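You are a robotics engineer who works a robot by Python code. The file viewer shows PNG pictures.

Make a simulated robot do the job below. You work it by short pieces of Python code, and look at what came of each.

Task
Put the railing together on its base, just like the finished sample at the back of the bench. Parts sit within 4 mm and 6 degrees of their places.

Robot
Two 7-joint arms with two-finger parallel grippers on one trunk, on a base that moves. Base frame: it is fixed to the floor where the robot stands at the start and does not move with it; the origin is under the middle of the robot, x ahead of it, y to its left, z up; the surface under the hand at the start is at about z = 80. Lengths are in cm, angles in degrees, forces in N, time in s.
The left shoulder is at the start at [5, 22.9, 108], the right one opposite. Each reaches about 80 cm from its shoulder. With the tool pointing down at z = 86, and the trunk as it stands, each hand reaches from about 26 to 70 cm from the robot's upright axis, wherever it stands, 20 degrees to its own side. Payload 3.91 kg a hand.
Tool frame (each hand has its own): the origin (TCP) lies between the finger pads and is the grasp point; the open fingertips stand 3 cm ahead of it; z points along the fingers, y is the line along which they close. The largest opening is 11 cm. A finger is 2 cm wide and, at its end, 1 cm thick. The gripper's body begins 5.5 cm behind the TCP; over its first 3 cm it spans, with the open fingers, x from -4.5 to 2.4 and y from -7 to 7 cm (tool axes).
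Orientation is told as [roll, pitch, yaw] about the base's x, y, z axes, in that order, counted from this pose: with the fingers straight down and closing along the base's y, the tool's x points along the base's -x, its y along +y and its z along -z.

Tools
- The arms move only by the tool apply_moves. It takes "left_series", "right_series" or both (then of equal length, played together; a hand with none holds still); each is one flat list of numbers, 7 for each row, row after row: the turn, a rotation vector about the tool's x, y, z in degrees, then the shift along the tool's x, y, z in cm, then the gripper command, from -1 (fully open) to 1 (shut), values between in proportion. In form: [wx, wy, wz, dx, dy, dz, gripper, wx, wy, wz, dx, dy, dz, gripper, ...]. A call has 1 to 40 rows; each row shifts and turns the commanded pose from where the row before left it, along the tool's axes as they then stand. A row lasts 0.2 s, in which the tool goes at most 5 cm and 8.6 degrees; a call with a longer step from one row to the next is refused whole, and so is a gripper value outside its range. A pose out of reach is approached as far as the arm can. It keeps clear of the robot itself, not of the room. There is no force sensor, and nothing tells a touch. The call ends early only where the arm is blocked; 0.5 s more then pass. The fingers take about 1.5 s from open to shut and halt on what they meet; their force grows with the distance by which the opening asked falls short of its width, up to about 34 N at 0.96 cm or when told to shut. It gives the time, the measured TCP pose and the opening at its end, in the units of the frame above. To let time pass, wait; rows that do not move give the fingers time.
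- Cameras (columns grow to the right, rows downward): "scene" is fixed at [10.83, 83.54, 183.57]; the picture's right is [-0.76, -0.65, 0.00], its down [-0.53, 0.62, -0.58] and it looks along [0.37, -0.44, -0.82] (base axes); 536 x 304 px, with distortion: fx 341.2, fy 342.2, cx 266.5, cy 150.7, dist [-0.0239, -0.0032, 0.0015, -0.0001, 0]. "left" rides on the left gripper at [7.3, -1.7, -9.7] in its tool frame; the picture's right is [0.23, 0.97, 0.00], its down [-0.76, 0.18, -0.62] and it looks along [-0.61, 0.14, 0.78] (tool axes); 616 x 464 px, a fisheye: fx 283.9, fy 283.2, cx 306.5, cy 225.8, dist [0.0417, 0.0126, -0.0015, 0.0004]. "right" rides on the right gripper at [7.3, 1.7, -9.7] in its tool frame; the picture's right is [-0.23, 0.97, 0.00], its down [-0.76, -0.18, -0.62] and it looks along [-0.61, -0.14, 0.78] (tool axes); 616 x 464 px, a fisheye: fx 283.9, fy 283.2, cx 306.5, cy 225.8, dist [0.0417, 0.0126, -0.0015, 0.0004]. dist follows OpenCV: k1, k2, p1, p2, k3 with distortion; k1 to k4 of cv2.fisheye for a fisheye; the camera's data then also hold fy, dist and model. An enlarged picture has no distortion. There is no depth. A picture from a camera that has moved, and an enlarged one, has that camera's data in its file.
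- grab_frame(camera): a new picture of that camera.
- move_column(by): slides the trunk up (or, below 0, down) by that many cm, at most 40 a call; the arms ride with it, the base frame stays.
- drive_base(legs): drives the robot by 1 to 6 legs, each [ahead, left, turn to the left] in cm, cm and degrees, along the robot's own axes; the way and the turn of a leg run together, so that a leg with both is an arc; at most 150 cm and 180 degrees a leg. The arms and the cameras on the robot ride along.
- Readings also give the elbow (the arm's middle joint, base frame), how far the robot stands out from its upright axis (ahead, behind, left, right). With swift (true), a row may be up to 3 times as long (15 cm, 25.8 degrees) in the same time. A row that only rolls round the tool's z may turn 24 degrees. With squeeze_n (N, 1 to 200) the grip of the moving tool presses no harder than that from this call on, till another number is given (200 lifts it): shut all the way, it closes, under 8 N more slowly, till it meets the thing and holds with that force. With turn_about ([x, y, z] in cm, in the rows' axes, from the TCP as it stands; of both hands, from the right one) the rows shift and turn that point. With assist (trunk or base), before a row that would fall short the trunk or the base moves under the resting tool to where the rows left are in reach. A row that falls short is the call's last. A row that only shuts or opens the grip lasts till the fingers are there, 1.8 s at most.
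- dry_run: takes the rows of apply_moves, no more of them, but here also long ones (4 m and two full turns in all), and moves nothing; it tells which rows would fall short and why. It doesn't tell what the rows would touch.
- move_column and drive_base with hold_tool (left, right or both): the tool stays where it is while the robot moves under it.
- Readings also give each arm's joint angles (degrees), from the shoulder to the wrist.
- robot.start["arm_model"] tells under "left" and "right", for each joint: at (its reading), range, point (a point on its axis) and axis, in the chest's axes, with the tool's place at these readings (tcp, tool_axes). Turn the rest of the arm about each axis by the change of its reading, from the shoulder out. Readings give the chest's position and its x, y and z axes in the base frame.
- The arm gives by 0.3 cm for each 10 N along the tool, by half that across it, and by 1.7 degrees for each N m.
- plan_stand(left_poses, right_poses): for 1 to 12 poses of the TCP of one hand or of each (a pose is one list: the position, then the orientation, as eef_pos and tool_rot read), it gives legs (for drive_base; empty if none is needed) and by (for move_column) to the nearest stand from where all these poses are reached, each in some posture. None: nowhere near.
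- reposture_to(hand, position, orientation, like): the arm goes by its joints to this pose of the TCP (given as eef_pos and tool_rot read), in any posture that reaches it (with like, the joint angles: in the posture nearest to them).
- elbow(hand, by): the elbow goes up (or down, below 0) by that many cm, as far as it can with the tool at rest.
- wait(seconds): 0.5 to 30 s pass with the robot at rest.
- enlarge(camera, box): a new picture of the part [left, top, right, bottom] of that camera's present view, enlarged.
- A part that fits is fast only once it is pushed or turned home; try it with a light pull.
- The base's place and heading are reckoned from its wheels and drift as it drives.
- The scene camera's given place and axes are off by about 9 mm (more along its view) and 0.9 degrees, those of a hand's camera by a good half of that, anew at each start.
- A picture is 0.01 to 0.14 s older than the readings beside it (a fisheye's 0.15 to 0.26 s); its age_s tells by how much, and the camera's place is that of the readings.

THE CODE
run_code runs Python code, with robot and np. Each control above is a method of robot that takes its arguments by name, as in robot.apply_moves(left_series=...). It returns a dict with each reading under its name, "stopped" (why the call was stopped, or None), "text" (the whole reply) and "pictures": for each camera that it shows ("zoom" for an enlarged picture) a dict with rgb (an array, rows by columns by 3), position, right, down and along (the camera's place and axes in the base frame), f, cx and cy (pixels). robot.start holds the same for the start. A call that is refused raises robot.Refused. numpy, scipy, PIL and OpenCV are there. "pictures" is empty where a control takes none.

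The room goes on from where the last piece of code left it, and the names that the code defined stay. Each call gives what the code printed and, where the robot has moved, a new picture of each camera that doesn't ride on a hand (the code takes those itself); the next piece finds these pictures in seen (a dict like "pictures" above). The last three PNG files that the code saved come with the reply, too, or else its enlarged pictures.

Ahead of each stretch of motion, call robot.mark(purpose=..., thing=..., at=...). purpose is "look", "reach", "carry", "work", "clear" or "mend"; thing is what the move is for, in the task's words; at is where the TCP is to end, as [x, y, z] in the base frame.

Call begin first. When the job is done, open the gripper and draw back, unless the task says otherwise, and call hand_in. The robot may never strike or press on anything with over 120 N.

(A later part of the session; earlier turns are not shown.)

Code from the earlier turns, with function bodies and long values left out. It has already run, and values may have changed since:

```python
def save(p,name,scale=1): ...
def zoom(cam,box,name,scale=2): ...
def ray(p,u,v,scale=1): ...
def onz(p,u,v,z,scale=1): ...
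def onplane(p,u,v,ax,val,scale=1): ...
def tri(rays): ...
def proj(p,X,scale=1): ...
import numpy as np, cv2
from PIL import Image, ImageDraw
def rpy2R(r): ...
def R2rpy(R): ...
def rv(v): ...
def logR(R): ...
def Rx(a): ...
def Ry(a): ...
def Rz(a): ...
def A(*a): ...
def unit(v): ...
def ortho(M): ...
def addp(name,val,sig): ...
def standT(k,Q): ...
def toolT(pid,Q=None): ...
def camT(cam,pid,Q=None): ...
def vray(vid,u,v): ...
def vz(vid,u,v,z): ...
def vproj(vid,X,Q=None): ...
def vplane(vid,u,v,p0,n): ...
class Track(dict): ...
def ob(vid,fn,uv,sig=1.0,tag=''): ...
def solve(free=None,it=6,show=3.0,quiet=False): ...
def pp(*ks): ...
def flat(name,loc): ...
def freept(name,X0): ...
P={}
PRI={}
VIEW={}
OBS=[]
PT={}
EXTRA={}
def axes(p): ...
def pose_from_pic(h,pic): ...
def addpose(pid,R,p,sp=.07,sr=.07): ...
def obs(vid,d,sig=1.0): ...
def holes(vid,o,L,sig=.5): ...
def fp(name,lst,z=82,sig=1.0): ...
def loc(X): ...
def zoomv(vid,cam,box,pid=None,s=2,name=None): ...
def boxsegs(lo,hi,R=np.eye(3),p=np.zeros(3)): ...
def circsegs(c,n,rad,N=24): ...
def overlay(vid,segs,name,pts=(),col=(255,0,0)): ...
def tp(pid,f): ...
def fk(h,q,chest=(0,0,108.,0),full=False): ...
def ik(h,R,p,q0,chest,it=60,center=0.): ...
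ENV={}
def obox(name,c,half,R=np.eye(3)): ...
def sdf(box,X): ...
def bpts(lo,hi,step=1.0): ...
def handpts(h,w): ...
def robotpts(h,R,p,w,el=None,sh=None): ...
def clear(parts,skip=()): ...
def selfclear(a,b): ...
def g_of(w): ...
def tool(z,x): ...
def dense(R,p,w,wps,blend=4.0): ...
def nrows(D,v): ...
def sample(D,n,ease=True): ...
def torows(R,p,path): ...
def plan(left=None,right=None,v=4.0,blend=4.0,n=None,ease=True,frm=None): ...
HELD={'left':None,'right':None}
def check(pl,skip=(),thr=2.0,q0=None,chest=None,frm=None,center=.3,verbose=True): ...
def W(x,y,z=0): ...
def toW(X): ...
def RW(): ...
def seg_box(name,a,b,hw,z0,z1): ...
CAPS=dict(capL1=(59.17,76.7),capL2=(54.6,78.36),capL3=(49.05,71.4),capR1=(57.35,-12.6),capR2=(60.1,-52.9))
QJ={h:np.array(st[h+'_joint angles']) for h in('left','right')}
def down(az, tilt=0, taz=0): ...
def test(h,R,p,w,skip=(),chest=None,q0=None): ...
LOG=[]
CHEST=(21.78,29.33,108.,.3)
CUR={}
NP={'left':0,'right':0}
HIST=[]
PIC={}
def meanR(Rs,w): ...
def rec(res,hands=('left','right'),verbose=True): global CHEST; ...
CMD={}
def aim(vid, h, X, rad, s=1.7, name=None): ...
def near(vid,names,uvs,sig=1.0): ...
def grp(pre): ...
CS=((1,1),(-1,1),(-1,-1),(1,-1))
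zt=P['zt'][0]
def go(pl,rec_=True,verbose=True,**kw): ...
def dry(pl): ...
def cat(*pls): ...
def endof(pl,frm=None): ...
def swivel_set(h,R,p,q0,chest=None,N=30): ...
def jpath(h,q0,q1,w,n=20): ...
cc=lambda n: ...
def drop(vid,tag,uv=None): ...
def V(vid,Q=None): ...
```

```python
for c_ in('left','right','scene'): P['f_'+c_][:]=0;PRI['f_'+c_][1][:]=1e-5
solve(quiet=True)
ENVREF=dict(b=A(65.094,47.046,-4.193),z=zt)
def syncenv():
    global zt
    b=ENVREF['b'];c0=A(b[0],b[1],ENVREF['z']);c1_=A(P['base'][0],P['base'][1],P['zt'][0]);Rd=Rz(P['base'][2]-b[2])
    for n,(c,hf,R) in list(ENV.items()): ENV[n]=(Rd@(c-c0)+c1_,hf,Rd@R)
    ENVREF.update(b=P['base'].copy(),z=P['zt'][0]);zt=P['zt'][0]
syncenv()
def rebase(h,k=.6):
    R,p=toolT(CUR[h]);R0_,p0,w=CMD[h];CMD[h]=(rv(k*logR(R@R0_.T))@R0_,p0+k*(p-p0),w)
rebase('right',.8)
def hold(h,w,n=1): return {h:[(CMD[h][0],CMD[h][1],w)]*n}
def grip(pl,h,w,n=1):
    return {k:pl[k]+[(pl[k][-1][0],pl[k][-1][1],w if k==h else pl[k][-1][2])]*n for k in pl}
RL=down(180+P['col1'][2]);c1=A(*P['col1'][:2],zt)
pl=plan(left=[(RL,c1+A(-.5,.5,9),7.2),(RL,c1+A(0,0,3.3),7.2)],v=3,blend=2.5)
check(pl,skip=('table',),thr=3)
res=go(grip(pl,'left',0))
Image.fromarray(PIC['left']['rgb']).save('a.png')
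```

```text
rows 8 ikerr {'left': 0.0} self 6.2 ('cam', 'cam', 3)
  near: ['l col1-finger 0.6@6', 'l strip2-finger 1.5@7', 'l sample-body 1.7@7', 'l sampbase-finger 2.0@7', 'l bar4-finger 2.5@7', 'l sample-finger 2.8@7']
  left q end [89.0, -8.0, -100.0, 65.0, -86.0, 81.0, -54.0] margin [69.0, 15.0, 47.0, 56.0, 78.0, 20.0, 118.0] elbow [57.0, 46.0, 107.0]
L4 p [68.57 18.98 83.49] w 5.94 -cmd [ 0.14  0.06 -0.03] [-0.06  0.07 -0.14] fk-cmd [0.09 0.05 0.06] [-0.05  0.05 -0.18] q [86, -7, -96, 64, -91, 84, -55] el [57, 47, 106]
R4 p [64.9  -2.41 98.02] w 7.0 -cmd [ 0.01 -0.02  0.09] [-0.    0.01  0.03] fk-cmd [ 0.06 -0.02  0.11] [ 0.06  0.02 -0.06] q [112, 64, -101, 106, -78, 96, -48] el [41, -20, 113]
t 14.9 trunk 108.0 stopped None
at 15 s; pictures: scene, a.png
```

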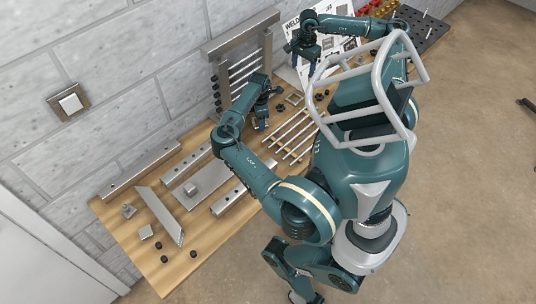

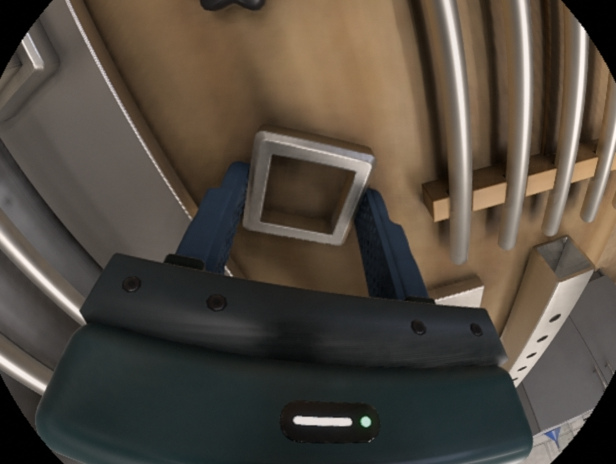

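```python
del ENV['col1']
HELD['left']=dict(w=5.94,pts=bpts((-3,-3,2.05),(3,3,3.3)))
RLs=down(270+P['base'][2]);RR=down(90+P['col2'][2]);c2=A(*P['col2'][:2],zt)
pl=plan(left=[(None,CMD['left'][1]+A(-.5,1,9)),(RLs,W(0,8,13)),(RLs,W(0,11,9.7))],right=[(RR,c2+A(-.2,-.2,9),7.1),(RR,c2+A(0,0,3.3),7.1)],blend=3)
check(pl,skip=('table',),thr=2.5)
robot.mark(purpose='carry',thing='left collar onto the left stub; right hand reaches the right collar',at=list(W(0,11,4.4)))
res=go(grip(pl,'right',0))
zoomv('c1','left',[220,60,400,260],CUR['left'],1.6,'a.png');zoomv('c2','right',[215,100,400,265],CUR['right'],1.4,'b.png')
```

```text
rows 15 ikerr {'left': 0.0, 'right': 0.0} self 4.0 ('cam', 'cam', 2)
  near: ['r col2-finger 0.6@14', 'r head4-finger 1.1@13', 'r bar4-finger 1.3@14', 'l stubL-held 1.4@14', 'r strip1-finger 1.5@14', 'r sign-body 1.7@14', 'l sample-body 1.7@0', 'l stubL-finger 2.1@14', 'l strip2-finger 2.4@0', 'l sampbase-held 2.5@0']
  left q end [100.0, 60.0, -101.0, 107.0, -86.0, 87.0, -48.0] margin [67.0, 16.0, 46.0, 36.0, 74.0, 25.0, 118.0] elbow [43.0, 78.0, 111.0]
  right q end [90.0, 61.0, -100.0, 106.0, -93.0, 80.0, -44.0] margin [58.0, 83.0, 45.0, 37.0, 71.0, 19.0, 124.0] elbow [44.0, -20.0, 108.0]
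L5 p [65.63 57.99 89.9 ] w 5.94 -cmd [ 0.05 -0.06 -0.02] [ 0.01 -0.16 -0.27] fk-cmd [-0.01 -0.01 -0.5 ] [-0.06 -0.2  -0.25] q [92, 61, -92, 108, -89, 90, -48] el [44, 79, 109]
R5 p [66.   -0.24 83.46] w 5.94 -cmd [ 0.01  0.   -0.06] [ 0.06  0.04 -0.37] fk-cmd [ 0.05 -0.   -0.51] [ 0.08  0.1  -0.3 ] q [94, 60, -107, 105, -91, 77, -44] el [44, -19, 109]
t 19.3 trunk 108.0 stopped None
at 19 s; pictures: scene, a.png, b.png
```

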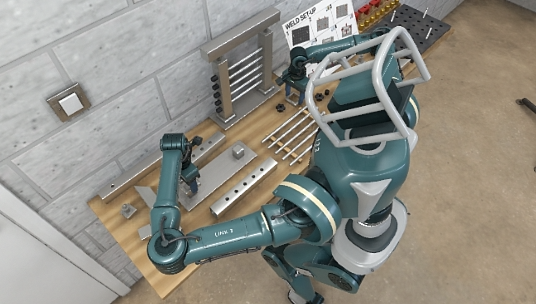

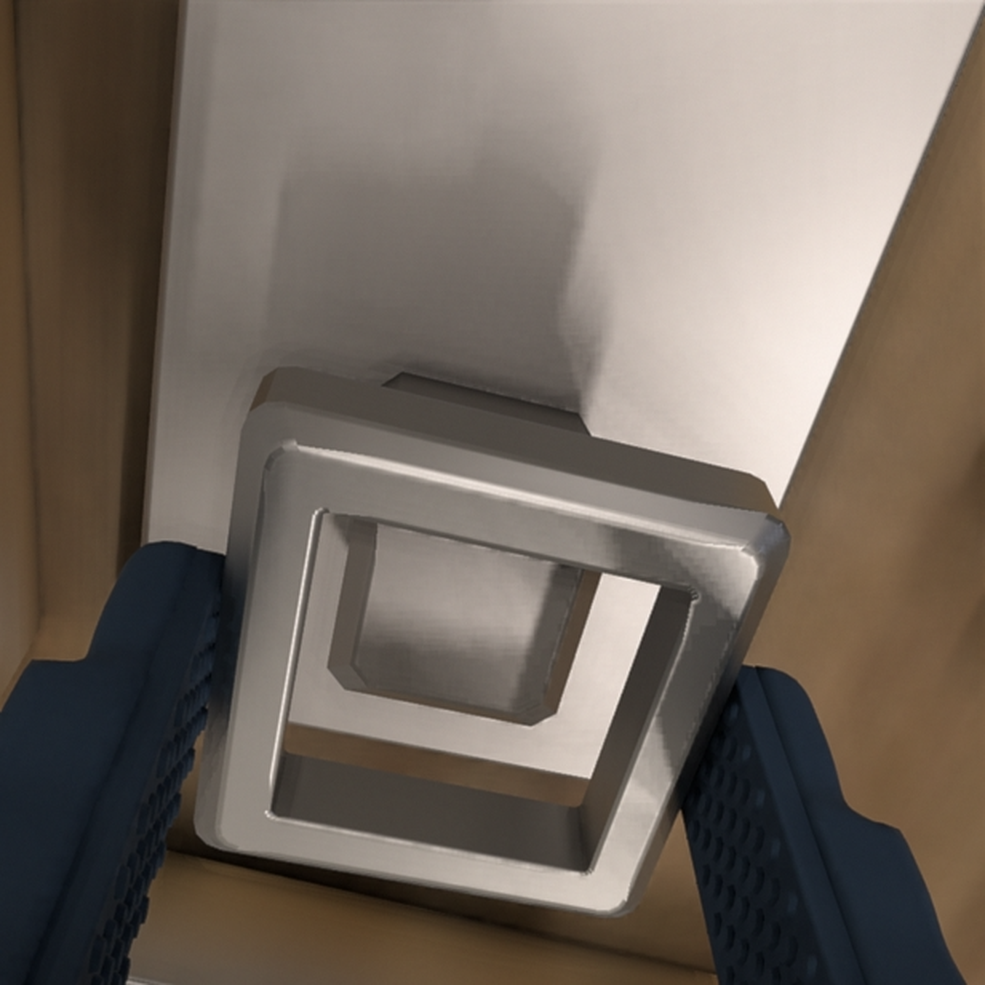

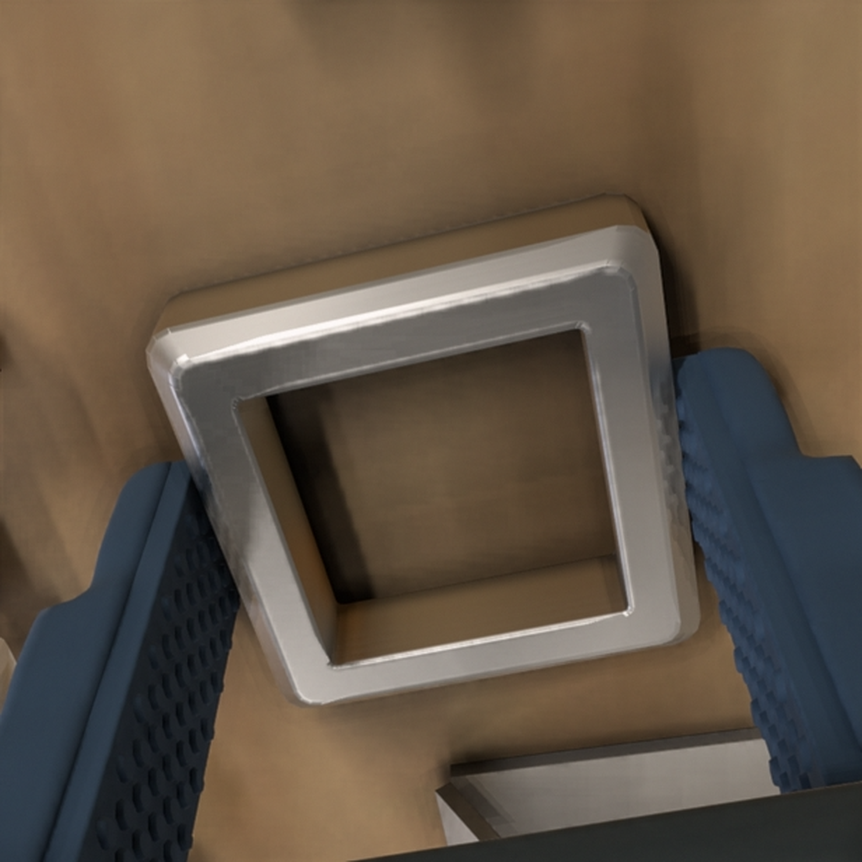

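```python
def rec(res,hands=('left','right'),verbose=True):
    global CHEST
    LOG.append(res)
    tz=108+(20.3-res['trunk travel left (down, up)'][1])
    CHEST=(CHEST[0],CHEST[1],tz,CHEST[3])
    for h in hands:
        QJ[h]=np.array(res[h+'_joint angles'])
        g=robot.grab_frame(camera=h)['pictures'][h];PIC[h]=g
        Rp,pp_=pose_from_pic(h,g);Rr=rpy2R(res[h+'_tool_rot']);pr=A(*res[h+'_eef_pos']);Rf,pf=fk(h,QJ[h],CHEST);pf=pf+FKOFF
        R=meanR([Rp,Rr,Rf],[1,1,1]);p=(pp_+pr+pf)/3
        NP[h]+=1;pid=h[0].upper()+str(NP[h]);addpose(pid,R,p,.05,.05);CUR[h]=pid
        VIEW[pid]=dict(cam=h,pid=pid,pic=g,s=1)
        HIST.append(dict(h=h,pid=pid,Rp=Rp,pp=pp_,Rr=Rr,pr=pr,Rf=Rf,pf=pf,cmd=CMD.get(h),q=QJ[h].copy(),chest=CHEST,cread=res['chest position'],w=res[h+'_gripper_width']))
        if verbose:
            c=CMD[h]
            print(pid,'W',np.round(toW(p),2),'w',res[h+'_gripper_width'],'-cmd',np.round(p-c[1],2),np.round(logR(R@c[0].T),2),'fk-',np.round(pf-p,2),'q',np.round(QJ[h]).astype(int).tolist(),'el',np.round(res[h+'_elbow']).astype(int).tolist())
    if verbose: print('t',res['time'],'trunk',round(tz,1),'stopped',res['stopped'])
FKOFF=A(0,-.02,-.07)
print(LOG[-1]['trunk travel left (down, up)'],LOG[-1]['chest position'])
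CHEST=(CHEST[0],CHEST[1],108+20.3-LOG[-1]['trunk travel left (down, up)'][1],CHEST[3])
NL=[0]
def obl(vid,fa,fb,uvs,sig=1.0):
    if isinstance(fa,str): fa=PT[fa]
    if isinstance(fb,str): fb=PT[fb]
    uvs=np.atleast_2d(np.array(uvs,float))
    def f(Q):
        q=V(vid,Q);n=unit(np.cross(fa(Q)-q['position'],fb(Q)-q['position']))
        return np.array([ray(q,u,v,VIEW[vid]['s'])[1]@n for u,v in uvs])*q['f']/sig
    NL[0]+=1;key='L%d_%s'%(NL[0],vid);EXTRA[key]=f
    return np.round(f(P)*sig*VIEW[vid]['s'])
def heldpt(name,pid,loc):
    def f(Q):
        e=Q[name];R,p=toolT(pid,Q);l=loc(Q) if callable(loc) else loc
        return p+R@(e[:3]+rv(e[3:])@A(*l))
    return f
def nearf(vid,fns,uvs,sig=1.0,tag='h'):
    pr=vproj(vid,np.array([f(P) for f in fns]));out=[]
    for uv in uvs:
        d=np.linalg.norm(pr-uv,axis=1);i=d.argmin();ob(vid,fns[i],uv,sig,tag);out.append('%d:%.0f'%(i,d[i]))
    print(vid,' '.join(out))
def colfns(name,pid): return [heldpt(name,pid,lambda Q,sx=sx,sy=sy:(sx*Q['dcol'][0],sy*Q['dcol'][0],0)) for sx,sy in CS]
addp('hc1',[0,0,2.07,0,0,0],A(.3,.05,.2,1,3,.5));addp('hc2',[0,0,2.07,0,0,0],A(.3,.05,.2,1,1,.5))
nearf('c1',colfns('hc1','L5'),[(316,510),(699,592),(592,875),(267,816)],2);nearf('c2',colfns('hc2','R5'),[(235,400),(587,323),(632,614),(331,667)],2)
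EXTRA['hc2z']=lambda Q:(heldpt('hc2','R5',(0,0,0))(Q)[2]-Q['zt'][0]-Q['dcol'][1])/.03
print(obl('c1','base_brT','base_blT',[(183,50),(147,530)],2),obl('c1','base_frT','base_flT',[(970,35),(790,475)],2),obl('c1','base_blT','base_flT',[(292,722),(588,779)],2))
addp('stubw',[1.68,1.43],.2)
def sb(x,y,top,side=1): return flat('base',lambda Q:(x(Q),side*Q['dstub'][0]+y(Q),Q['dstub'][1] if top else Q['dbase'][2]))
def stubedge(side,ax,sg,top):
    k=1 if top else 0
    if ax=='y': return [sb(lambda Q,t=t:t,lambda Q:sg*Q['stubw'][k],top,side) for t in(-1,1)]
    return [sb(lambda Q:sg*Q['stubw'][k],lambda Q,t=t:t,top,side) for t in(-1,1)]
print(obl('c1',*stubedge(1,'y',-1,0),[(401,372),(578,412)],2),obl('c1',*stubedge(1,'y',1,1),[(370,685),(530,715)],3),obl('c1',*stubedge(1,'x',1,1),[(377,540),(355,660)],3),obl('c1',*stubedge(1,'x',-1,1),[(580,578),(547,700)],3))
print(obl('a2',*stubedge(1,'y',-1,0),[(808,655),(791,735)]),obl('a2',*stubedge(1,'x',-1,0),[(822,639),(903,626)]),obl('a2',*stubedge(-1,'x',-1,0),[(163,747),(238,735)]),obl('b3',*stubedge(-1,'y',-1,0),[(432,571),(520,547)]))
print(obl('a2',*stubedge(1,'y',-1,1),[(880,677),(863,757)]),obl('a2',*stubedge(1,'y',1,1),[(975,658),(955,741)]),obl('a2',*stubedge(1,'x',-1,1),[(891,661),(967,650)]),obl('a2',*stubedge(1,'x',1,1),[(943,754),(870,766)]))
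solve(it=10)
pp('cam_left','cam_right','zt','base','dbase','dstub','stubw','dcol','hc1','hc2','pose_L5','pose_R5')
print('collar centre in W',toW(heldpt('hc1','L5',(0,0,0))(P)),logR(RW().T@toolT('L5')[0]@rv(P['hc1'][3:])@down(270).T))
```

```text
[-30.0, 20.3] [21.86, 29.36, 108.55]
c1 3:10 0:13 1:9 2:6
c2 3:0 0:4 1:4 2:2
[5. 5.] [6. 6.] [-2. -2.]
[1. 2.] [ 9. 11.] [-0. -2.] [13.  8.]
[-2. -2.] [1. 2.] [2. 2.] [-4. -4.]
[-1. -3.] [ 2. -0.] [0. 1.] [1. 1.]
rms 0.61 n 549 []
cam_left [ 0.066 -0.085 -0.556  0.206  0.153 -0.073] +- [0.02  0.044 0.075 0.07  0.066 0.056]
cam_right [-0.299  0.219 -1.154  0.408  0.3   -0.194] +- [0.018 0.044 0.077 0.073 0.06  0.052]
zt [80.137] +- [0.091]
base [64.809 47.068 -4.27 ] +- [0.039 0.04  0.072]
dbase [15.916  4.909  1.111] +- [0.025 0.017 0.034]
dstub [10.985  5.156] +- [0.018 0.039]
stubw [1.602 1.376] +- [0.027 0.023]
dcol [2.069 1.227] +- [0.008 0.053]
hc1 [ 0.179 -0.003  1.954 -0.089  0.814 -0.257] +- [0.062 0.023 0.108 0.743 1.012 0.331]
hc2 [-0.003  0.019  2.08   0.011 -0.295 -0.056] +- [0.054 0.021 0.096 0.736 0.708 0.321]
pose_L5 [-0.021  0.031  0.013 -0.     0.008 -0.004] +- [0.044 0.046 0.051 0.055 0.054 0.054]
pose_R5 [ 0.    -0.    -0.014  0.     0.    -0.   ] +- [0.06  0.06  0.053 0.055 0.055 0.055]
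collar centre in W [-0.006 10.805  7.819] [-0.791 -0.065  0.024]
at 19 s; pictures: none, as the robot has not moved
```

```python
def rec(res,hands=('left','right'),verbose=True):
    global CHEST
    LOG.append(res);D={}
    for h in hands:
        QJ[h]=np.array(res[h+'_joint angles'])
        g=robot.grab_frame(camera=h)['pictures'][h];PIC[h]=g
        D[h]=(g,*pose_from_pic(h,g),rpy2R(res[h+'_tool_rot']),A(*res[h+'_eef_pos']),*fk(h,QJ[h],(CHEST[0],CHEST[1],0,CHEST[3])))
    tz=np.mean([res['chest position'][2]]+[x[2]-d[6][2]-FKOFF[2] for d in D.values() for x in(d[2],d[4])])
    CHEST=(CHEST[0],CHEST[1],tz,CHEST[3])
    for h in hands:
        g,Rp,pp_,Rr,pr,Rf,pf=D[h];pf=pf+FKOFF+A(0,0,tz)
        R=meanR([Rp,Rr,Rf],[1,1,1]);p=(pp_+pr+1.5*pf)/3.5
        NP[h]+=1;pid=h[0].upper()+str(NP[h]);addpose(pid,R,p,.045,.05);CUR[h]=pid
        VIEW[pid]=dict(cam=h,pid=pid,pic=g,s=1)
        HIST.append(dict(h=h,pid=pid,Rp=Rp,pp=pp_,Rr=Rr,pr=pr,Rf=Rf,pf=pf,cmd=CMD.get(h),q=QJ[h].copy(),chest=CHEST,cread=res['chest position'],w=res[h+'_gripper_width']))
        if verbose:
            c=CMD[h]
            print(pid,'W',np.round(toW(p),2),'w',res[h+'_gripper_width'],'-cmd',np.round(p-c[1],2),np.round(logR(R@c[0].T),2),'fk-',np.round(pf-p,2),'q',np.round(QJ[h]).astype(int).tolist(),'el',np.round(res[h+'_elbow']).astype(int).tolist())
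    if verbose: print('t',res['time'],'trunk',round(tz,2),'stopped',res['stopped'])
FKOFF=A(0,-.02,-.05);CHEST=(CHEST[0],CHEST[1],108.55,CHEST[3])
syncenv()
def place(name,Robj,pobj):
    # tool pose that puts held object `name` at (Robj,pobj)
    e=P[name];R=Robj@rv(e[3:]).T;return R,pobj-R@e[:3]
rebase('left',.8)
P['hc1'][3:5]*=.5
Rt,pt=place('hc1',down(270+P['base'][2]),W(0,11,1.1+1.3))
print(toW(pt),R2rpy(Rt))
pl=plan(left=[(Rt,pt+A(0,0,4.4)),(Rt,pt+A(0,0,.05))],v=1.5,blend=.5)
robot.mark(purpose='carry',thing='left collar onto the base',at=list(pt))
res=go(pl)
zoomv('d1','left',[220,80,400,260],CUR['left'],1.6,'a.png')
```

```text
[-0.004 11.165  4.355] [-0.043 -0.407 85.474]
L6 W [ 0.04 11.19  4.67] w 5.94 -cmd [0.04 0.02 0.26] [-0.47  0.06  0.1 ] fk- [0.02 0.03 0.02] q [86, 60, -94, 106, -94, 84, -48] el [43, 78, 107]
R6 W [  4.72 -47.1    3.32] w 5.94 -cmd [ 0.02 -0.01 -0.06] [ 0.06  0.06 -0.35] fk- [ 0.02 -0.01 -0.  ] q [94, 60, -107, 105, -91, 77, -44] el [44, -19, 109]
t 20.9 trunk 108.5 stopped None
at 21 s; pictures: scene, a.png
```

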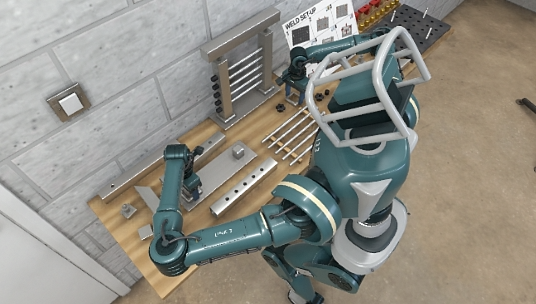

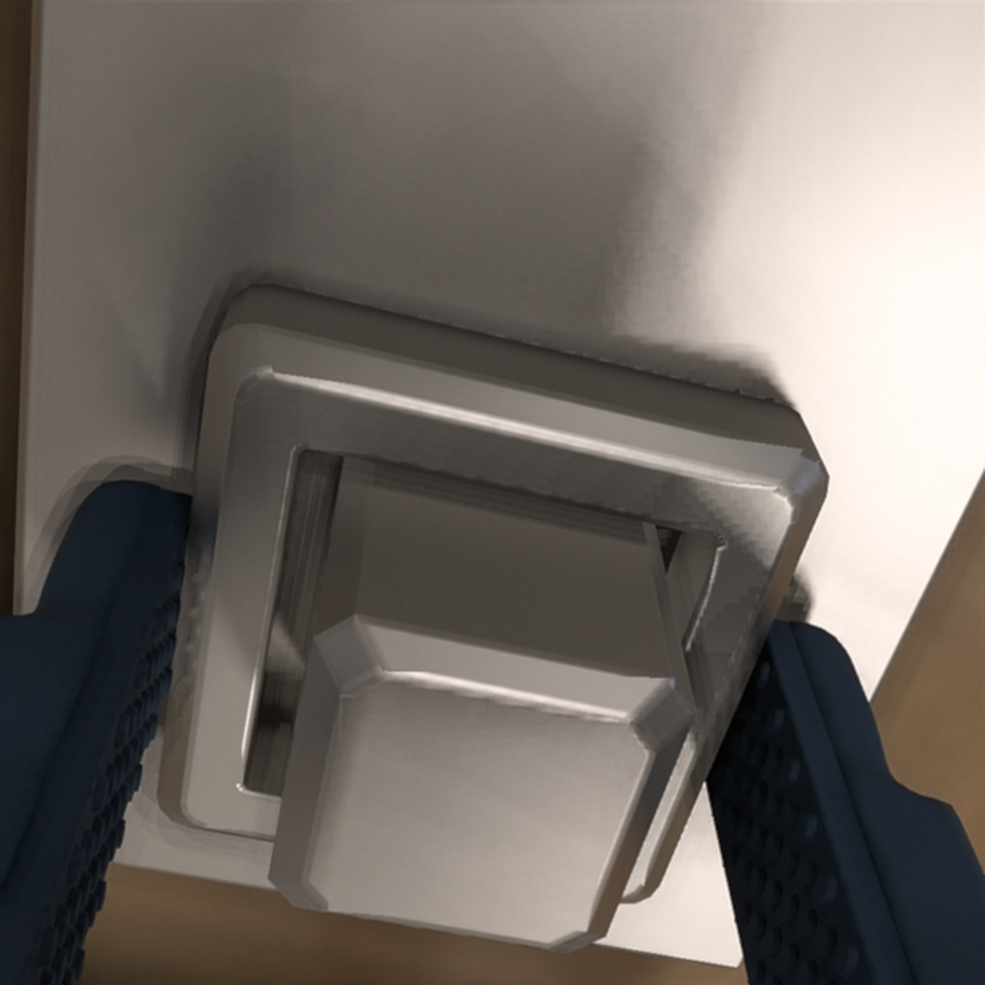

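```python
addp('hc1b',[.18,0,2.0,0,0,0],A(.1,.05,.15,1,1.5,.5))
nearf('d1',colfns('hc1b','L6'),[(298,445),(727,541),(238,792)],2)
addp('colo',[2.99,1.3],A(.03,.3))
print(obl('d1',heldpt('hc1b','L6',lambda Q:(Q['colo'][0],-1,Q['colo'][1])),heldpt('hc1b','L6',lambda Q:(Q['colo'][0],1,Q['colo'][1])),[(275,285),(780,404)],3))
print(obl('c2',heldpt('hc2','R5',lambda Q:(Q['colo'][0],-1,Q['colo'][1])),heldpt('hc2','R5',lambda Q:(Q['colo'][0],1,Q['colo'][1])),[(180,294),(610,195)],3))
EXTRA['colh']=lambda Q:(Q['colo'][1]-Q['dcol'][1])/.03
print(obl('d1',*stubedge(1,'y',-1,1),[(385,675),(628,725)],2),obl('d1',*stubedge(1,'x',1,1),[(343,697),(307,880)],2),obl('d1',*stubedge(1,'x',-1,1),[(655,755),(592,930)],2),obl('d1',*stubedge(1,'y',1,1),[(335,911),(545,946)],3))
print(obl('d1','base_brT','base_blT',[(42,20),(23,590)],2),obl('d1','base_frT','base_flT',[(984,471),(875,695)],2),obl('d1','base_blT','base_flT',[(115,862),(738,966)],2))
solve(it=10)
pp('cam_left','cam_right','zt','base','dbase','dstub','stubw','dcol','colo','hc1','hc1b','hc2','pose_L6')
print('collar centre in W',toW(heldpt('hc1b','L6',(0,0,0))(P)),logR(RW().T@toolT('L6')[0]@rv(P['hc1b'][3:])@down(270).T))
```

```text
d1 3:4 0:6 2:3
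[2. 2.]
[1. 0.]
[-4. -7.] [-6. -8.] [ 0. -4.] [3. 4.]
[-2. -4.] [-1. -2.] [-4. -6.]
rms 0.60 n 574 []
cam_left [ 0.065 -0.096 -0.551  0.195  0.155 -0.076] +- [0.019 0.041 0.067 0.067 0.064 0.054]
cam_right [-0.298  0.21  -1.15   0.403  0.299 -0.202] +- [0.017 0.041 0.069 0.071 0.059 0.05 ]
zt [80.124] +- [0.081]
base [64.798 47.066 -4.244] +- [0.03  0.036 0.067]
dbase [15.909  4.911  1.099] +- [0.023 0.016 0.032]
dstub [10.988  5.181] +- [0.017 0.036]
stubw [1.597 1.351] +- [0.027 0.012]
dcol [2.068 1.24 ] +- [0.007 0.046]
colo [2.999 1.244] +- [0.024 0.052]
hc1 [ 0.184 -0.005  1.958 -0.087  0.803 -0.259] +- [0.06  0.023 0.103 0.743 1.01  0.331]
hc1b [ 0.179 -0.002  1.937 -0.041  0.449  0.111] +- [0.046 0.021 0.087 0.81  0.908 0.335]
hc2 [ 0.004  0.02   2.081  0.027 -0.292 -0.07 ] +- [0.046 0.02  0.087 0.728 0.701 0.312]
pose_L6 [ 0.018 -0.     0.013  0.013  0.002 -0.008] +- [0.032 0.036 0.036 0.05  0.049 0.049]
collar centre in W [ 0.071 11.01   2.759] [-0.502  0.027 -0.301]
at 21 s; pictures: none, as the robot has not moved
```

```python
R,p,w=CMD['left']
pl={'left':[(Rz(.2)@R,p+RW()@A(-.06,0,-.3),w)]}
res=go(pl)
zoomv('d2','left',[220,80,400,260],CUR['left'],1.6,'a.png')
```

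```text
L7 W [ 0.05 11.21  4.67] w 5.94 -cmd [0.1  0.03 0.56] [-0.46  0.09 -0.1 ] fk- [0.02 0.05 0.01] q [86, 60, -94, 106, -94, 84, -48] el [43, 78, 107]
R7 W [  4.7  -47.14   3.33] w 5.94 -cmd [ 0.01 -0.04 -0.06] [ 0.04  0.09 -0.42] fk- [ 0.04 -0.05 -0.01] q [94, 60, -107, 105, -91, 77, -44] el [44, -19, 109]
t 21.3 trunk 108.55 stopped None
at 21 s; pictures: scene, a.png
```

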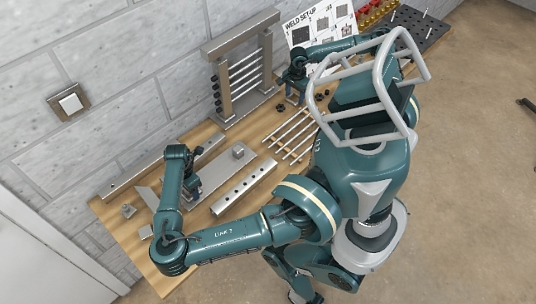

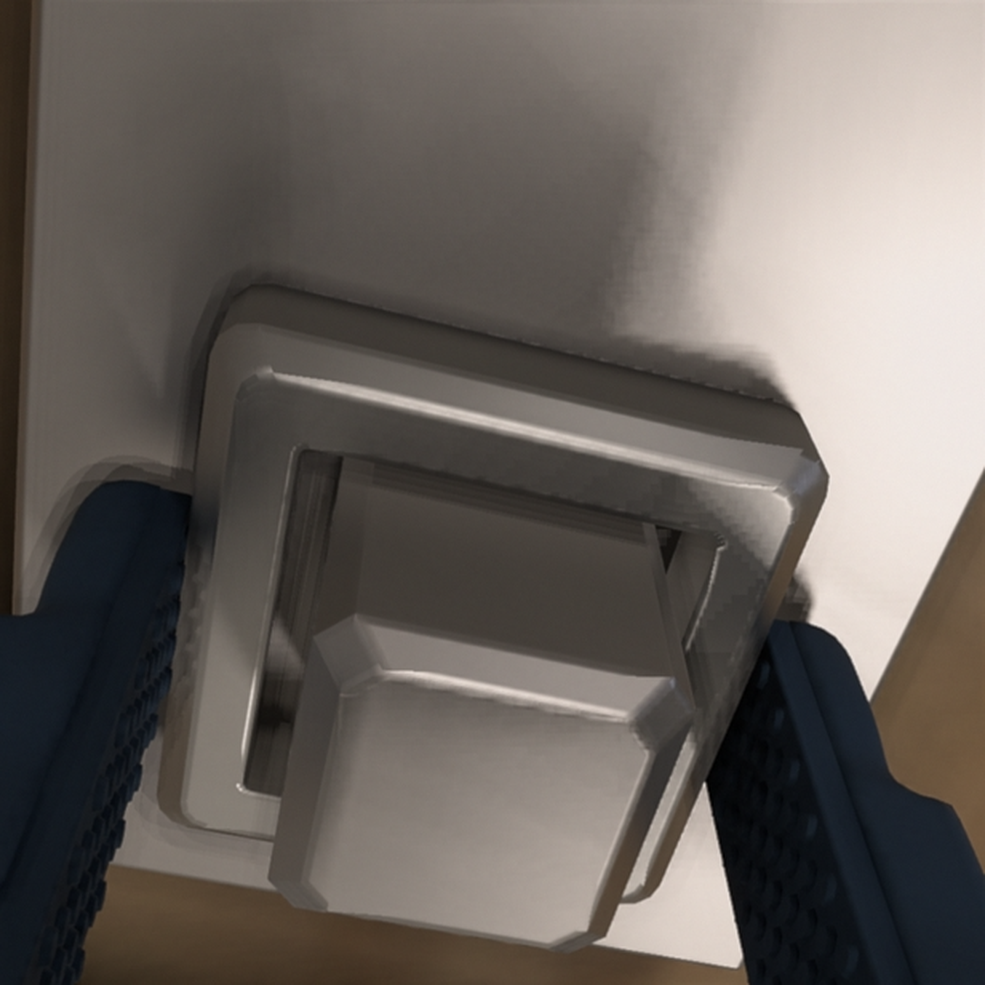

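```python
res=robot.wait(seconds=.5);rec(res)
p2=zoomv('d3','left',[220,80,400,260],CUR['left'],1.6)
a=cv2.cvtColor(VIEW['d1']['pic']['rgb'],cv2.COLOR_RGB2GRAY).astype(np.float32);b=cv2.cvtColor(p2['rgb'],cv2.COLOR_RGB2GRAY).astype(np.float32)
print(cv2.phaseCorrelate(a[380:600,170:440],b[380:600,170:440]),cv2.phaseCorrelate(a[150:330,100:520],b[150:330,100:520]))
print([H['q'] for H in HIST if H['h']=='left'][-3:])
aim('d4','scene',W(0,11,2),14,1.6,'a.png')
```

```text
L8 W [ 0.06 11.2   4.68] w 5.94 -cmd [0.11 0.03 0.56] [-0.48  0.06 -0.1 ] fk- [0.04 0.04 0.02] q [86, 60, -94, 106, -94, 84, -48] el [43, 78, 107]
R8 W [  4.72 -47.13   3.34] w 5.94 -cmd [ 0.02 -0.03 -0.06] [ 0.06  0.06 -0.38] fk- [ 0.06 -0.03 -0.  ] q [94, 60, -107, 105, -91, 77, -44] el [44, -19, 109]
t 21.8 trunk 108.5 stopped None
((-0.10531822401105728, 0.5310926040740753), 0.9559377937473877) ((-0.03490517737606069, 0.019398066121112834), 0.9234728799435337)
[array([ 86.2,  60.4, -93.7, 106.4, -93.8,  83.8, -48.4]), array([ 86.1,  60.4, -93.7, 106.3, -93.8,  83.8, -48.5]), array([ 86.1,  60.4, -93.6, 106.3, -93.8,  83.8, -48.5])]
at 22 s; pictures: scene, a.png
```

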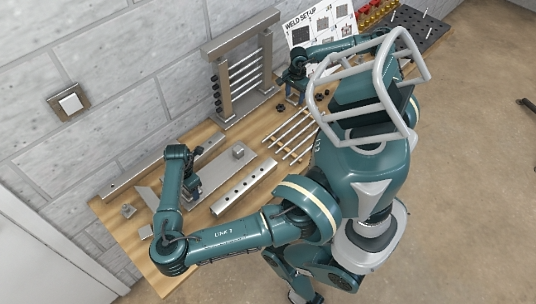

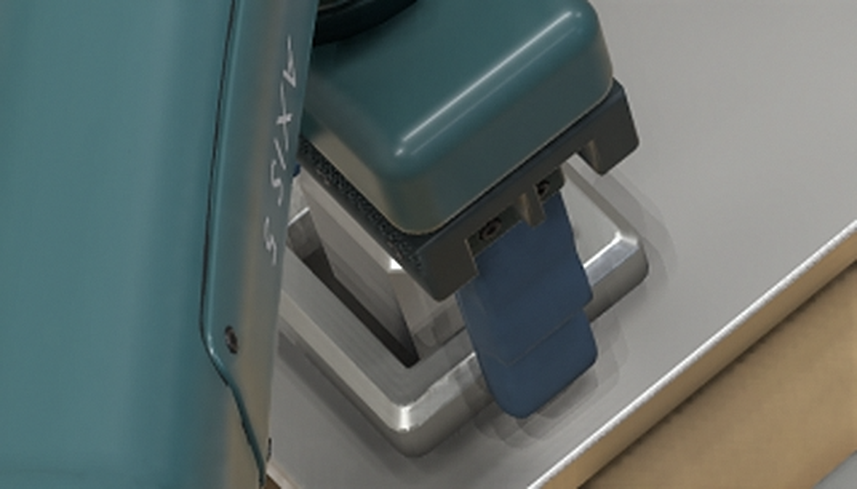

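```python
def hgt(vid,u,v,x,y):
    o,d=vray(vid,u,v);X,e=tri([(o,d),(W(x,y,0),A(0,0,1))]);return toW(X),e[0]*2
print('inner top corner',hgt('d4',405,367,-2.0,13.08),'bottom corner',hgt('d4',410,457,-2.82,13.9))
print('base edge',toW(vz('d4',700,362,zt+1.1)))
c=[vz('zs1',u,v,zt+1.1) for u,v in[(555,788),(1058,595)]];sc_=toW((c[0]+c[1])/2);print(sc_)
aim('d5','scene',W(sc_[0],sc_[1]+11,2),14,1.6,'a.png')
aim('d6','scene',W(0,-11,2),14,1.6,'b.png')
```

```text
inner top corner (array([-1.977, 13.141,  2.526]), np.float64(0.1305348617737285)) bottom corner (array([-2.795, 13.968,  1.093]), np.float64(0.14481307747550984))
base edge [-5.127  8.855  1.113]
[ 17.099 -31.23    1.113]
at 22 s; pictures: a.png, b.png
```

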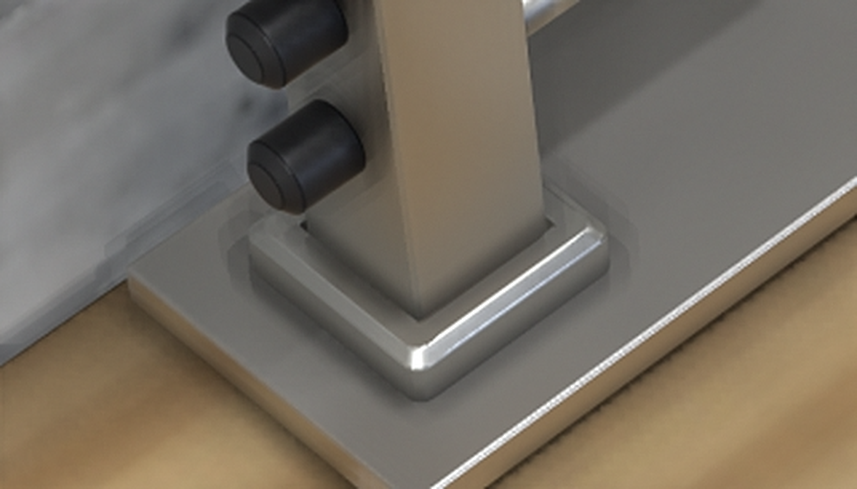

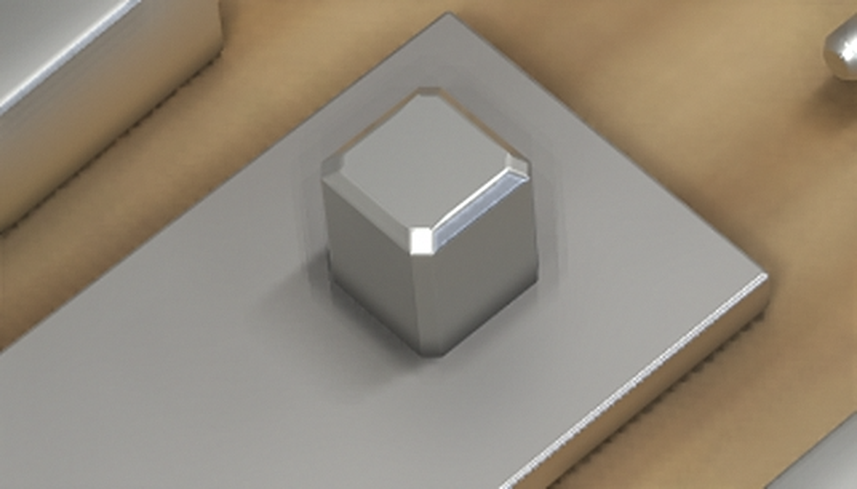

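```python
addp('dcolc',2.09,.06)
def colfns(name,pid): return [heldpt(name,pid,lambda Q,sx=sx,sy=sy:(sx*Q['dcolc'][0],sy*Q['dcolc'][0],0)) for sx,sy in CS]
for v_ in('c1','c2','d1'): drop(v_,'h')
nearf('c1',colfns('hc1','L5'),[(316,510),(699,592),(592,875),(267,816)],2);nearf('c2',colfns('hc2','R5'),[(235,400),(587,323),(632,614),(331,667)],2);nearf('d1',colfns('hc1b','L6'),[(298,445),(727,541),(238,792)],2)
EXTRA['hc1z']=lambda Q:(heldpt('hc1b','L6',(0,0,0))(Q)[2]-Q['zt'][0]-Q['dcol'][1]-Q['dbase'][2])/.04
EXTRA['hc1same']=lambda Q:(Q['hc1'][:3]-Q['hc1b'][:3])/.03
nearf('d4',colfns('hc1b','L6'),[(405,368)],1.5)
print(obl('d4','base_frT','base_flT',[(565,478),(850,228)],1.5))
obs('d6',dict(base_brT=(448,12),base_frT=(769,275),stubR=(427,161)),1.2)
print(obl('d6',*stubedge(-1,'x',-1,0),[(444,356),(537,282)]),obl('d6',*stubedge(-1,'y',1,0),[(331,283),(420,356)]))
solve(it=10)
pp('cam_left','cam_right','zt','base','dbase','dstub','stubw','dcol','dcolc','colo','hc1','hc1b','hc2','pose_L6')
print('collar centre in W',toW(heldpt('hc1b','L6',(0,0,0))(P)),logR(RW().T@toolT('L6')[0]@rv(P['hc1b'][3:])@down(270).T))
```

```text
c1 3:3 0:3 1:2 2:2
c2 3:3 0:2 1:1 2:2
d1 3:4 0:4 2:2
d4 1:8
[-14.  -1.]
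[-2. -2.] [-4. -2.]
rms 0.67 n 592 [('L25_d4', np.int64(0), -5.5)]
cam_left [ 0.059 -0.071 -0.636  0.185  0.166 -0.075] +- [0.019 0.041 0.067 0.066 0.063 0.054]
cam_right [-0.291  0.231 -1.241  0.36   0.268 -0.217] +- [0.017 0.041 0.068 0.07  0.059 0.05 ]
zt [80.176] +- [0.078]
base [64.796 47.055 -4.247] +- [0.029 0.033 0.064]
dbase [15.907  4.917  1.112] +- [0.022 0.014 0.028]
dstub [10.984  5.183] +- [0.016 0.034]
stubw [1.625 1.352] +- [0.019 0.012]
dcol [2.061 1.348] +- [0.008 0.037]
dcolc [2.091] +- [0.011]
colo [2.997 1.35 ] +- [0.024 0.045]
hc1 [ 0.093  0.009  2.072 -0.16   0.467 -0.259] +- [0.039 0.02  0.073 0.742 0.957 0.332]
hc1b [ 0.087  0.007  2.078 -0.151  0.036  0.178] +- [0.036 0.019 0.071 0.786 0.86  0.32 ]
hc2 [ 0.01   0.021  2.009 -0.058  0.081 -0.079] +- [0.047 0.02  0.085 0.723 0.7   0.311]
pose_L6 [ 0.011  0.014 -0.014  0.015  0.003 -0.01 ] +- [0.032 0.035 0.035 0.049 0.049 0.049]
collar centre in W [ 0.056 11.126  2.538] [-0.087  0.138 -0.367]
at 22 s; pictures: none, as the robot has not moved
```

```python
for k in [k for k in EXTRA if k.endswith('_d4')]: del EXTRA[k]
solve(quiet=True);syncenv()
Rm,pm=toolT('L6');e=toW(heldpt('hc1b','L6',(0,0,0))(P))-A(0,11,0);e[2]=-.03;print(e)
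tg=(Rz(.3)@Rm,pm-RW()@e,0)
res=go({'left':[(tg[0],tg[1]+A(0,0,.05),0),tg,tg]})
zoomv('d7','left',[220,80,400,260],CUR['left'],1.6,'a.png')
def showcol(vid,nm,side,fn):
    segs=[]
    for top in(0,1):
        for ax in'xy':
            for sg in(1,-1):
                a,b=[f(P) for f in stubedge(side,ax,sg,top)];segs.append((a,b))
    c=[f(P) for f in fn];segs+=list(zip(c,c[1:]+c[:1]))
    segs+=boxsegs((-P['dbase'][1],-P['dbase'][0],P['dbase'][2]),(P['dbase'][1],P['dbase'][0],P['dbase'][2]+1e-3),RW(),W(0,0,0))
    overlay(vid,segs,nm)
showcol('d7','a.png',1,colfns('hc1b',CUR['left']))
print('collar centre in W',toW(heldpt('hc1b',CUR['left'],(0,0,0))(P)))
```

```text
[ 0.053  0.126 -0.03 ]
L9 W [-0.04 11.1   4.71] w 5.94 -cmd [-0.05  0.01  0.07] [0.05 0.07 0.18] fk- [-0.03 -0.02  0.01] q [86, 60, -94, 107, -94, 84, -48] el [43, 78, 107]
R9 W [  4.72 -47.12   3.28] w 5.94 -cmd [ 0.01 -0.04 -0.06] [ 0.07  0.06 -0.42] fk- [ 0.03 -0.05 -0.  ] q [94, 61, -107, 105, -91, 77, -44] el [44, -19, 109]
t 22.5 trunk 108.5 stopped None
collar centre in W [-0.051 11.008  2.635]
at 23 s; pictures: scene, a.png
```

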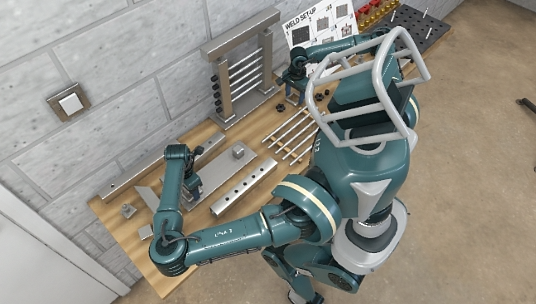

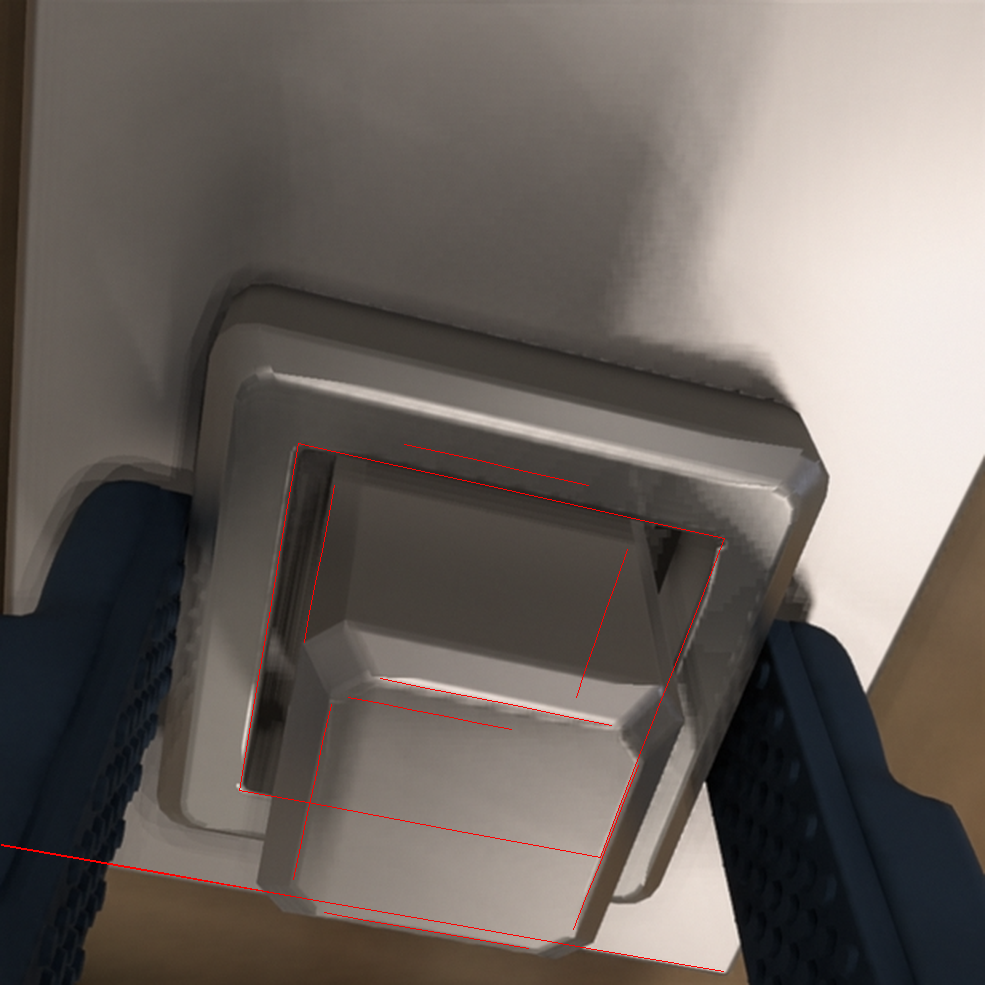

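```python
HELD['left']=None;obox('col1',W(0,11,1.85),(3,3,.7),RW())
HELD['right']=dict(w=5.94,pts=bpts((-3,-3,2.0),(3,3,3.35)))
Rb=down(270+P['postB'][2]);pb=A(*P['postB'][:2],zt+3.4)
R,p,_=CMD['left'];CMD['left']=(R,p,5.94)
pl0=hold('left',7.4)
pl=plan(left=[(R,p+A(0,0,6.5),7.4),(Rb,pb+A(-.5,.5,7),6.2),(Rb,pb,5.8)],frm=endof(pl0),v=3.5,blend=2.5)
check(pl,skip=('table',),thr=2.0)
robot.mark(purpose='clear',thing='left collar',at=list(p))
go(pl0,rec_=False)
robot.mark(purpose='reach',thing='left post',at=list(pb))
res=go(grip(pl,'left',0))
aim('e1','left',[PT['postB_h%d'%i](P) for i in(2,3,4)],35,1.6,'a.png');aim('e2','scene',W(0,11,2),14,1.6,'b.png')
```

```text
rows 10 ikerr {'left': 0.0} self 29.2 ('cam', 'cam', 9)
  near: ['l base-finger 0.7@9', 'l col1-finger 0.7@0', 'l postB-finger 0.8@7', 'l stubL-finger 2.0@0']
  left q end [87.0, 35.0, -97.0, 83.0, -91.0, 82.0, -44.0] margin [77.0, 58.0, 50.0, 37.0, 71.0, 24.0, 124.0] elbow [53.0, 69.0, 107.0]
L10 W [9.41 1.81 3.42] w 3.99 -cmd [-0.15  0.    0.02] [-0.17 -0.02  0.3 ] fk- [ 0.02 -0.09  0.  ] q [86, 36, -94, 84, -92, 83, -43] el [53, 69, 106]
R10 W [  4.74 -47.1    3.29] w 5.94 -cmd [ 0.03 -0.02 -0.05] [ 0.06  0.04 -0.38] fk- [ 0.03 -0.04  0.01] q [95, 61, -106, 106, -91, 78, -44] el [44, -20, 109]
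t 26.2 trunk 107.96 stopped None
at 26 s; pictures: scene, a.png, b.png
```

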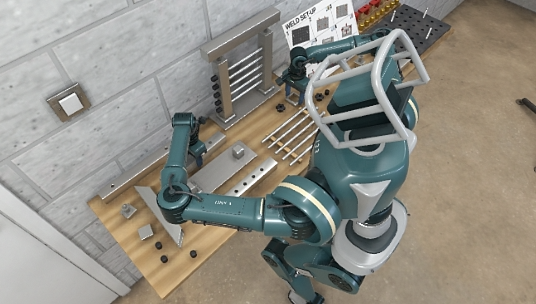

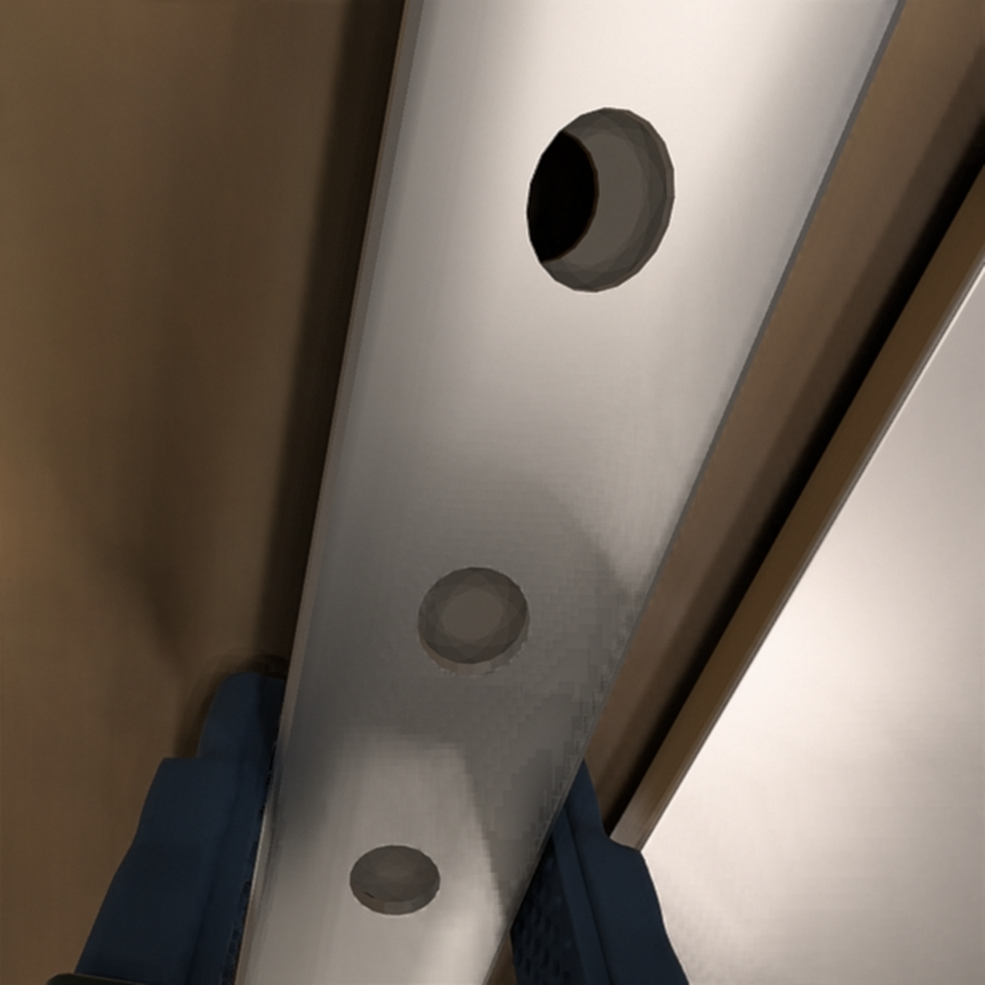

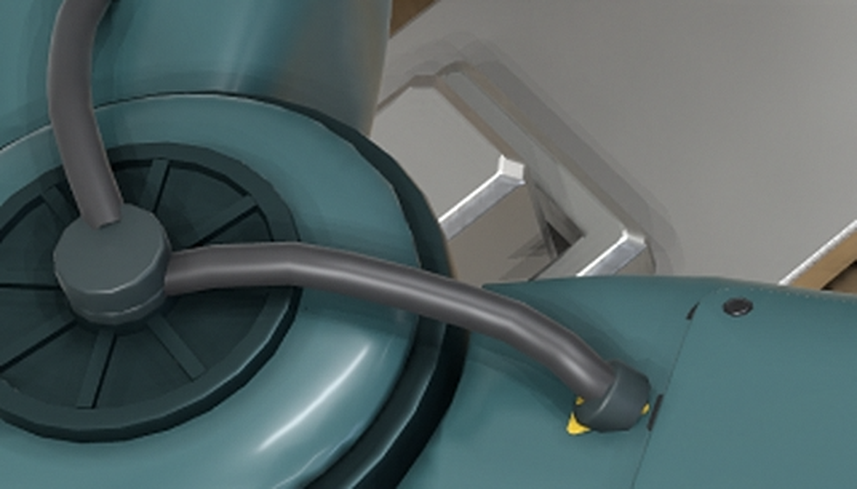

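```python
del ENV['postB'];del ENV['col2']
for n in('postA','rail'): ENV[n]=(A(*P[n][:2],zt+2),A(2,ENV[n][1][1],2),Rz(P[n][2]))
HELD['left']=dict(w=4.,pts=bpts((-14,-2,-.6),(14,2,3.4),1.3))
rebase('right',.6)
def Lp(th): return RW()@Rx(-th)@down(270)
print(Lp(90))
pL=[(None,CMD['left'][1]+A(0,0,5)),(Lp(22),W(7,5,16.5)),(Lp(60),W(2.5,10.5,23)),(Lp(90),W(0,12.42,22.5)),(Lp(90),W(0,12.42,20.4))]
Rr=down(90+P['base'][2])
pR=[(None,CMD['right'][1]+A(-.3,.3,7)),(Rr,W(1,-35,13)),(Rr,W(0,-15,13)),(Rr,W(0,-11,9.7))]
pl=plan(left=pL,right=pR,v=3.2,blend=3)
check(pl,thr=2.5);dry(pl)
```

```text
[[-0.    -0.997 -0.074]
 [-0.     0.074 -0.997]
 [ 1.    -0.    -0.   ]]
rows 20 ikerr {'left': 0.0, 'right': 0.0} self 9.9 ('held', 'cam', 19)
  near: ['r table-held 0.8@0', 'l table-held 1.1@0', 'r table-finger 1.2@0', 'r stubR-held 1.3@19', 'l stubL-held 1.4@19', 'l table-finger 1.5@0', 'l base-finger 1.7@0', 'r head4-finger 1.8@0', 'r strip1-finger 1.9@0', 'l base-held 1.9@0', 'r sign-body 2.0@0', 'r bar4-finger 2.1@0']
  left q end [65.0, 71.0, -70.0, 82.0, -7.0, 85.0, -95.0] margin [76.0, 59.0, 53.0, 56.0, 73.0, 28.0, 77.0] elbow [37.0, 81.0, 104.0]
  right q end [100.0, 3.0, -100.0, 86.0, -80.0, 82.0, -4.0] margin [67.0, 26.0, 42.0, 31.0, 74.0, 26.0, 128.0] elbow [58.0, 7.0, 113.0]
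dry: every row is in reach
at 26 s; pictures: scene
```

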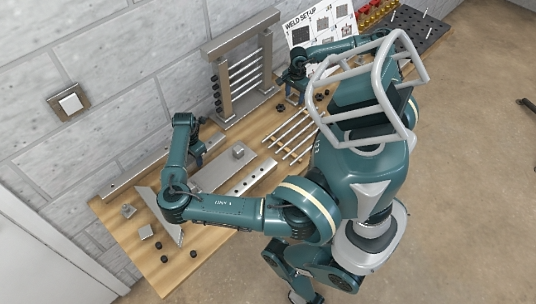

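```python
robot.mark(purpose='carry',thing='left post onto the left stub, right collar onto the right stub',at=list(W(0,12.42,15.2)))
res=go(pl)
zoomv('f1','left',[215,0,420,290],CUR['left'],1.7,'a.png');aim('f2','scene',[W(0,11,2),W(0,11,9)],12,2,'b.png');zoomv('f3','right',[215,70,400,265],CUR['right'],1.6,'c.png')
```

```text
L11 W [-0.11 12.54 20.26] w 3.99 -cmd [-0.1   0.13 -0.14] [0.18 0.16 0.21] fk- [-0.06 -0.01  0.02] q [60, 71, -64, 82, -9, 85, -94] el [37, 81, 103]
R11 W [ -0.16 -11.07   9.65] w 5.94 -cmd [-0.16 -0.06 -0.05] [ 0.01 -0.16  0.02] fk- [-0.03 -0.05 -0.01] q [98, 3, -98, 86, -82, 83, -4] el [58, 7, 112]
t 31.3 trunk 108.14 stopped None
at 31 s; pictures: scene, a.png, b.png, c.png
```

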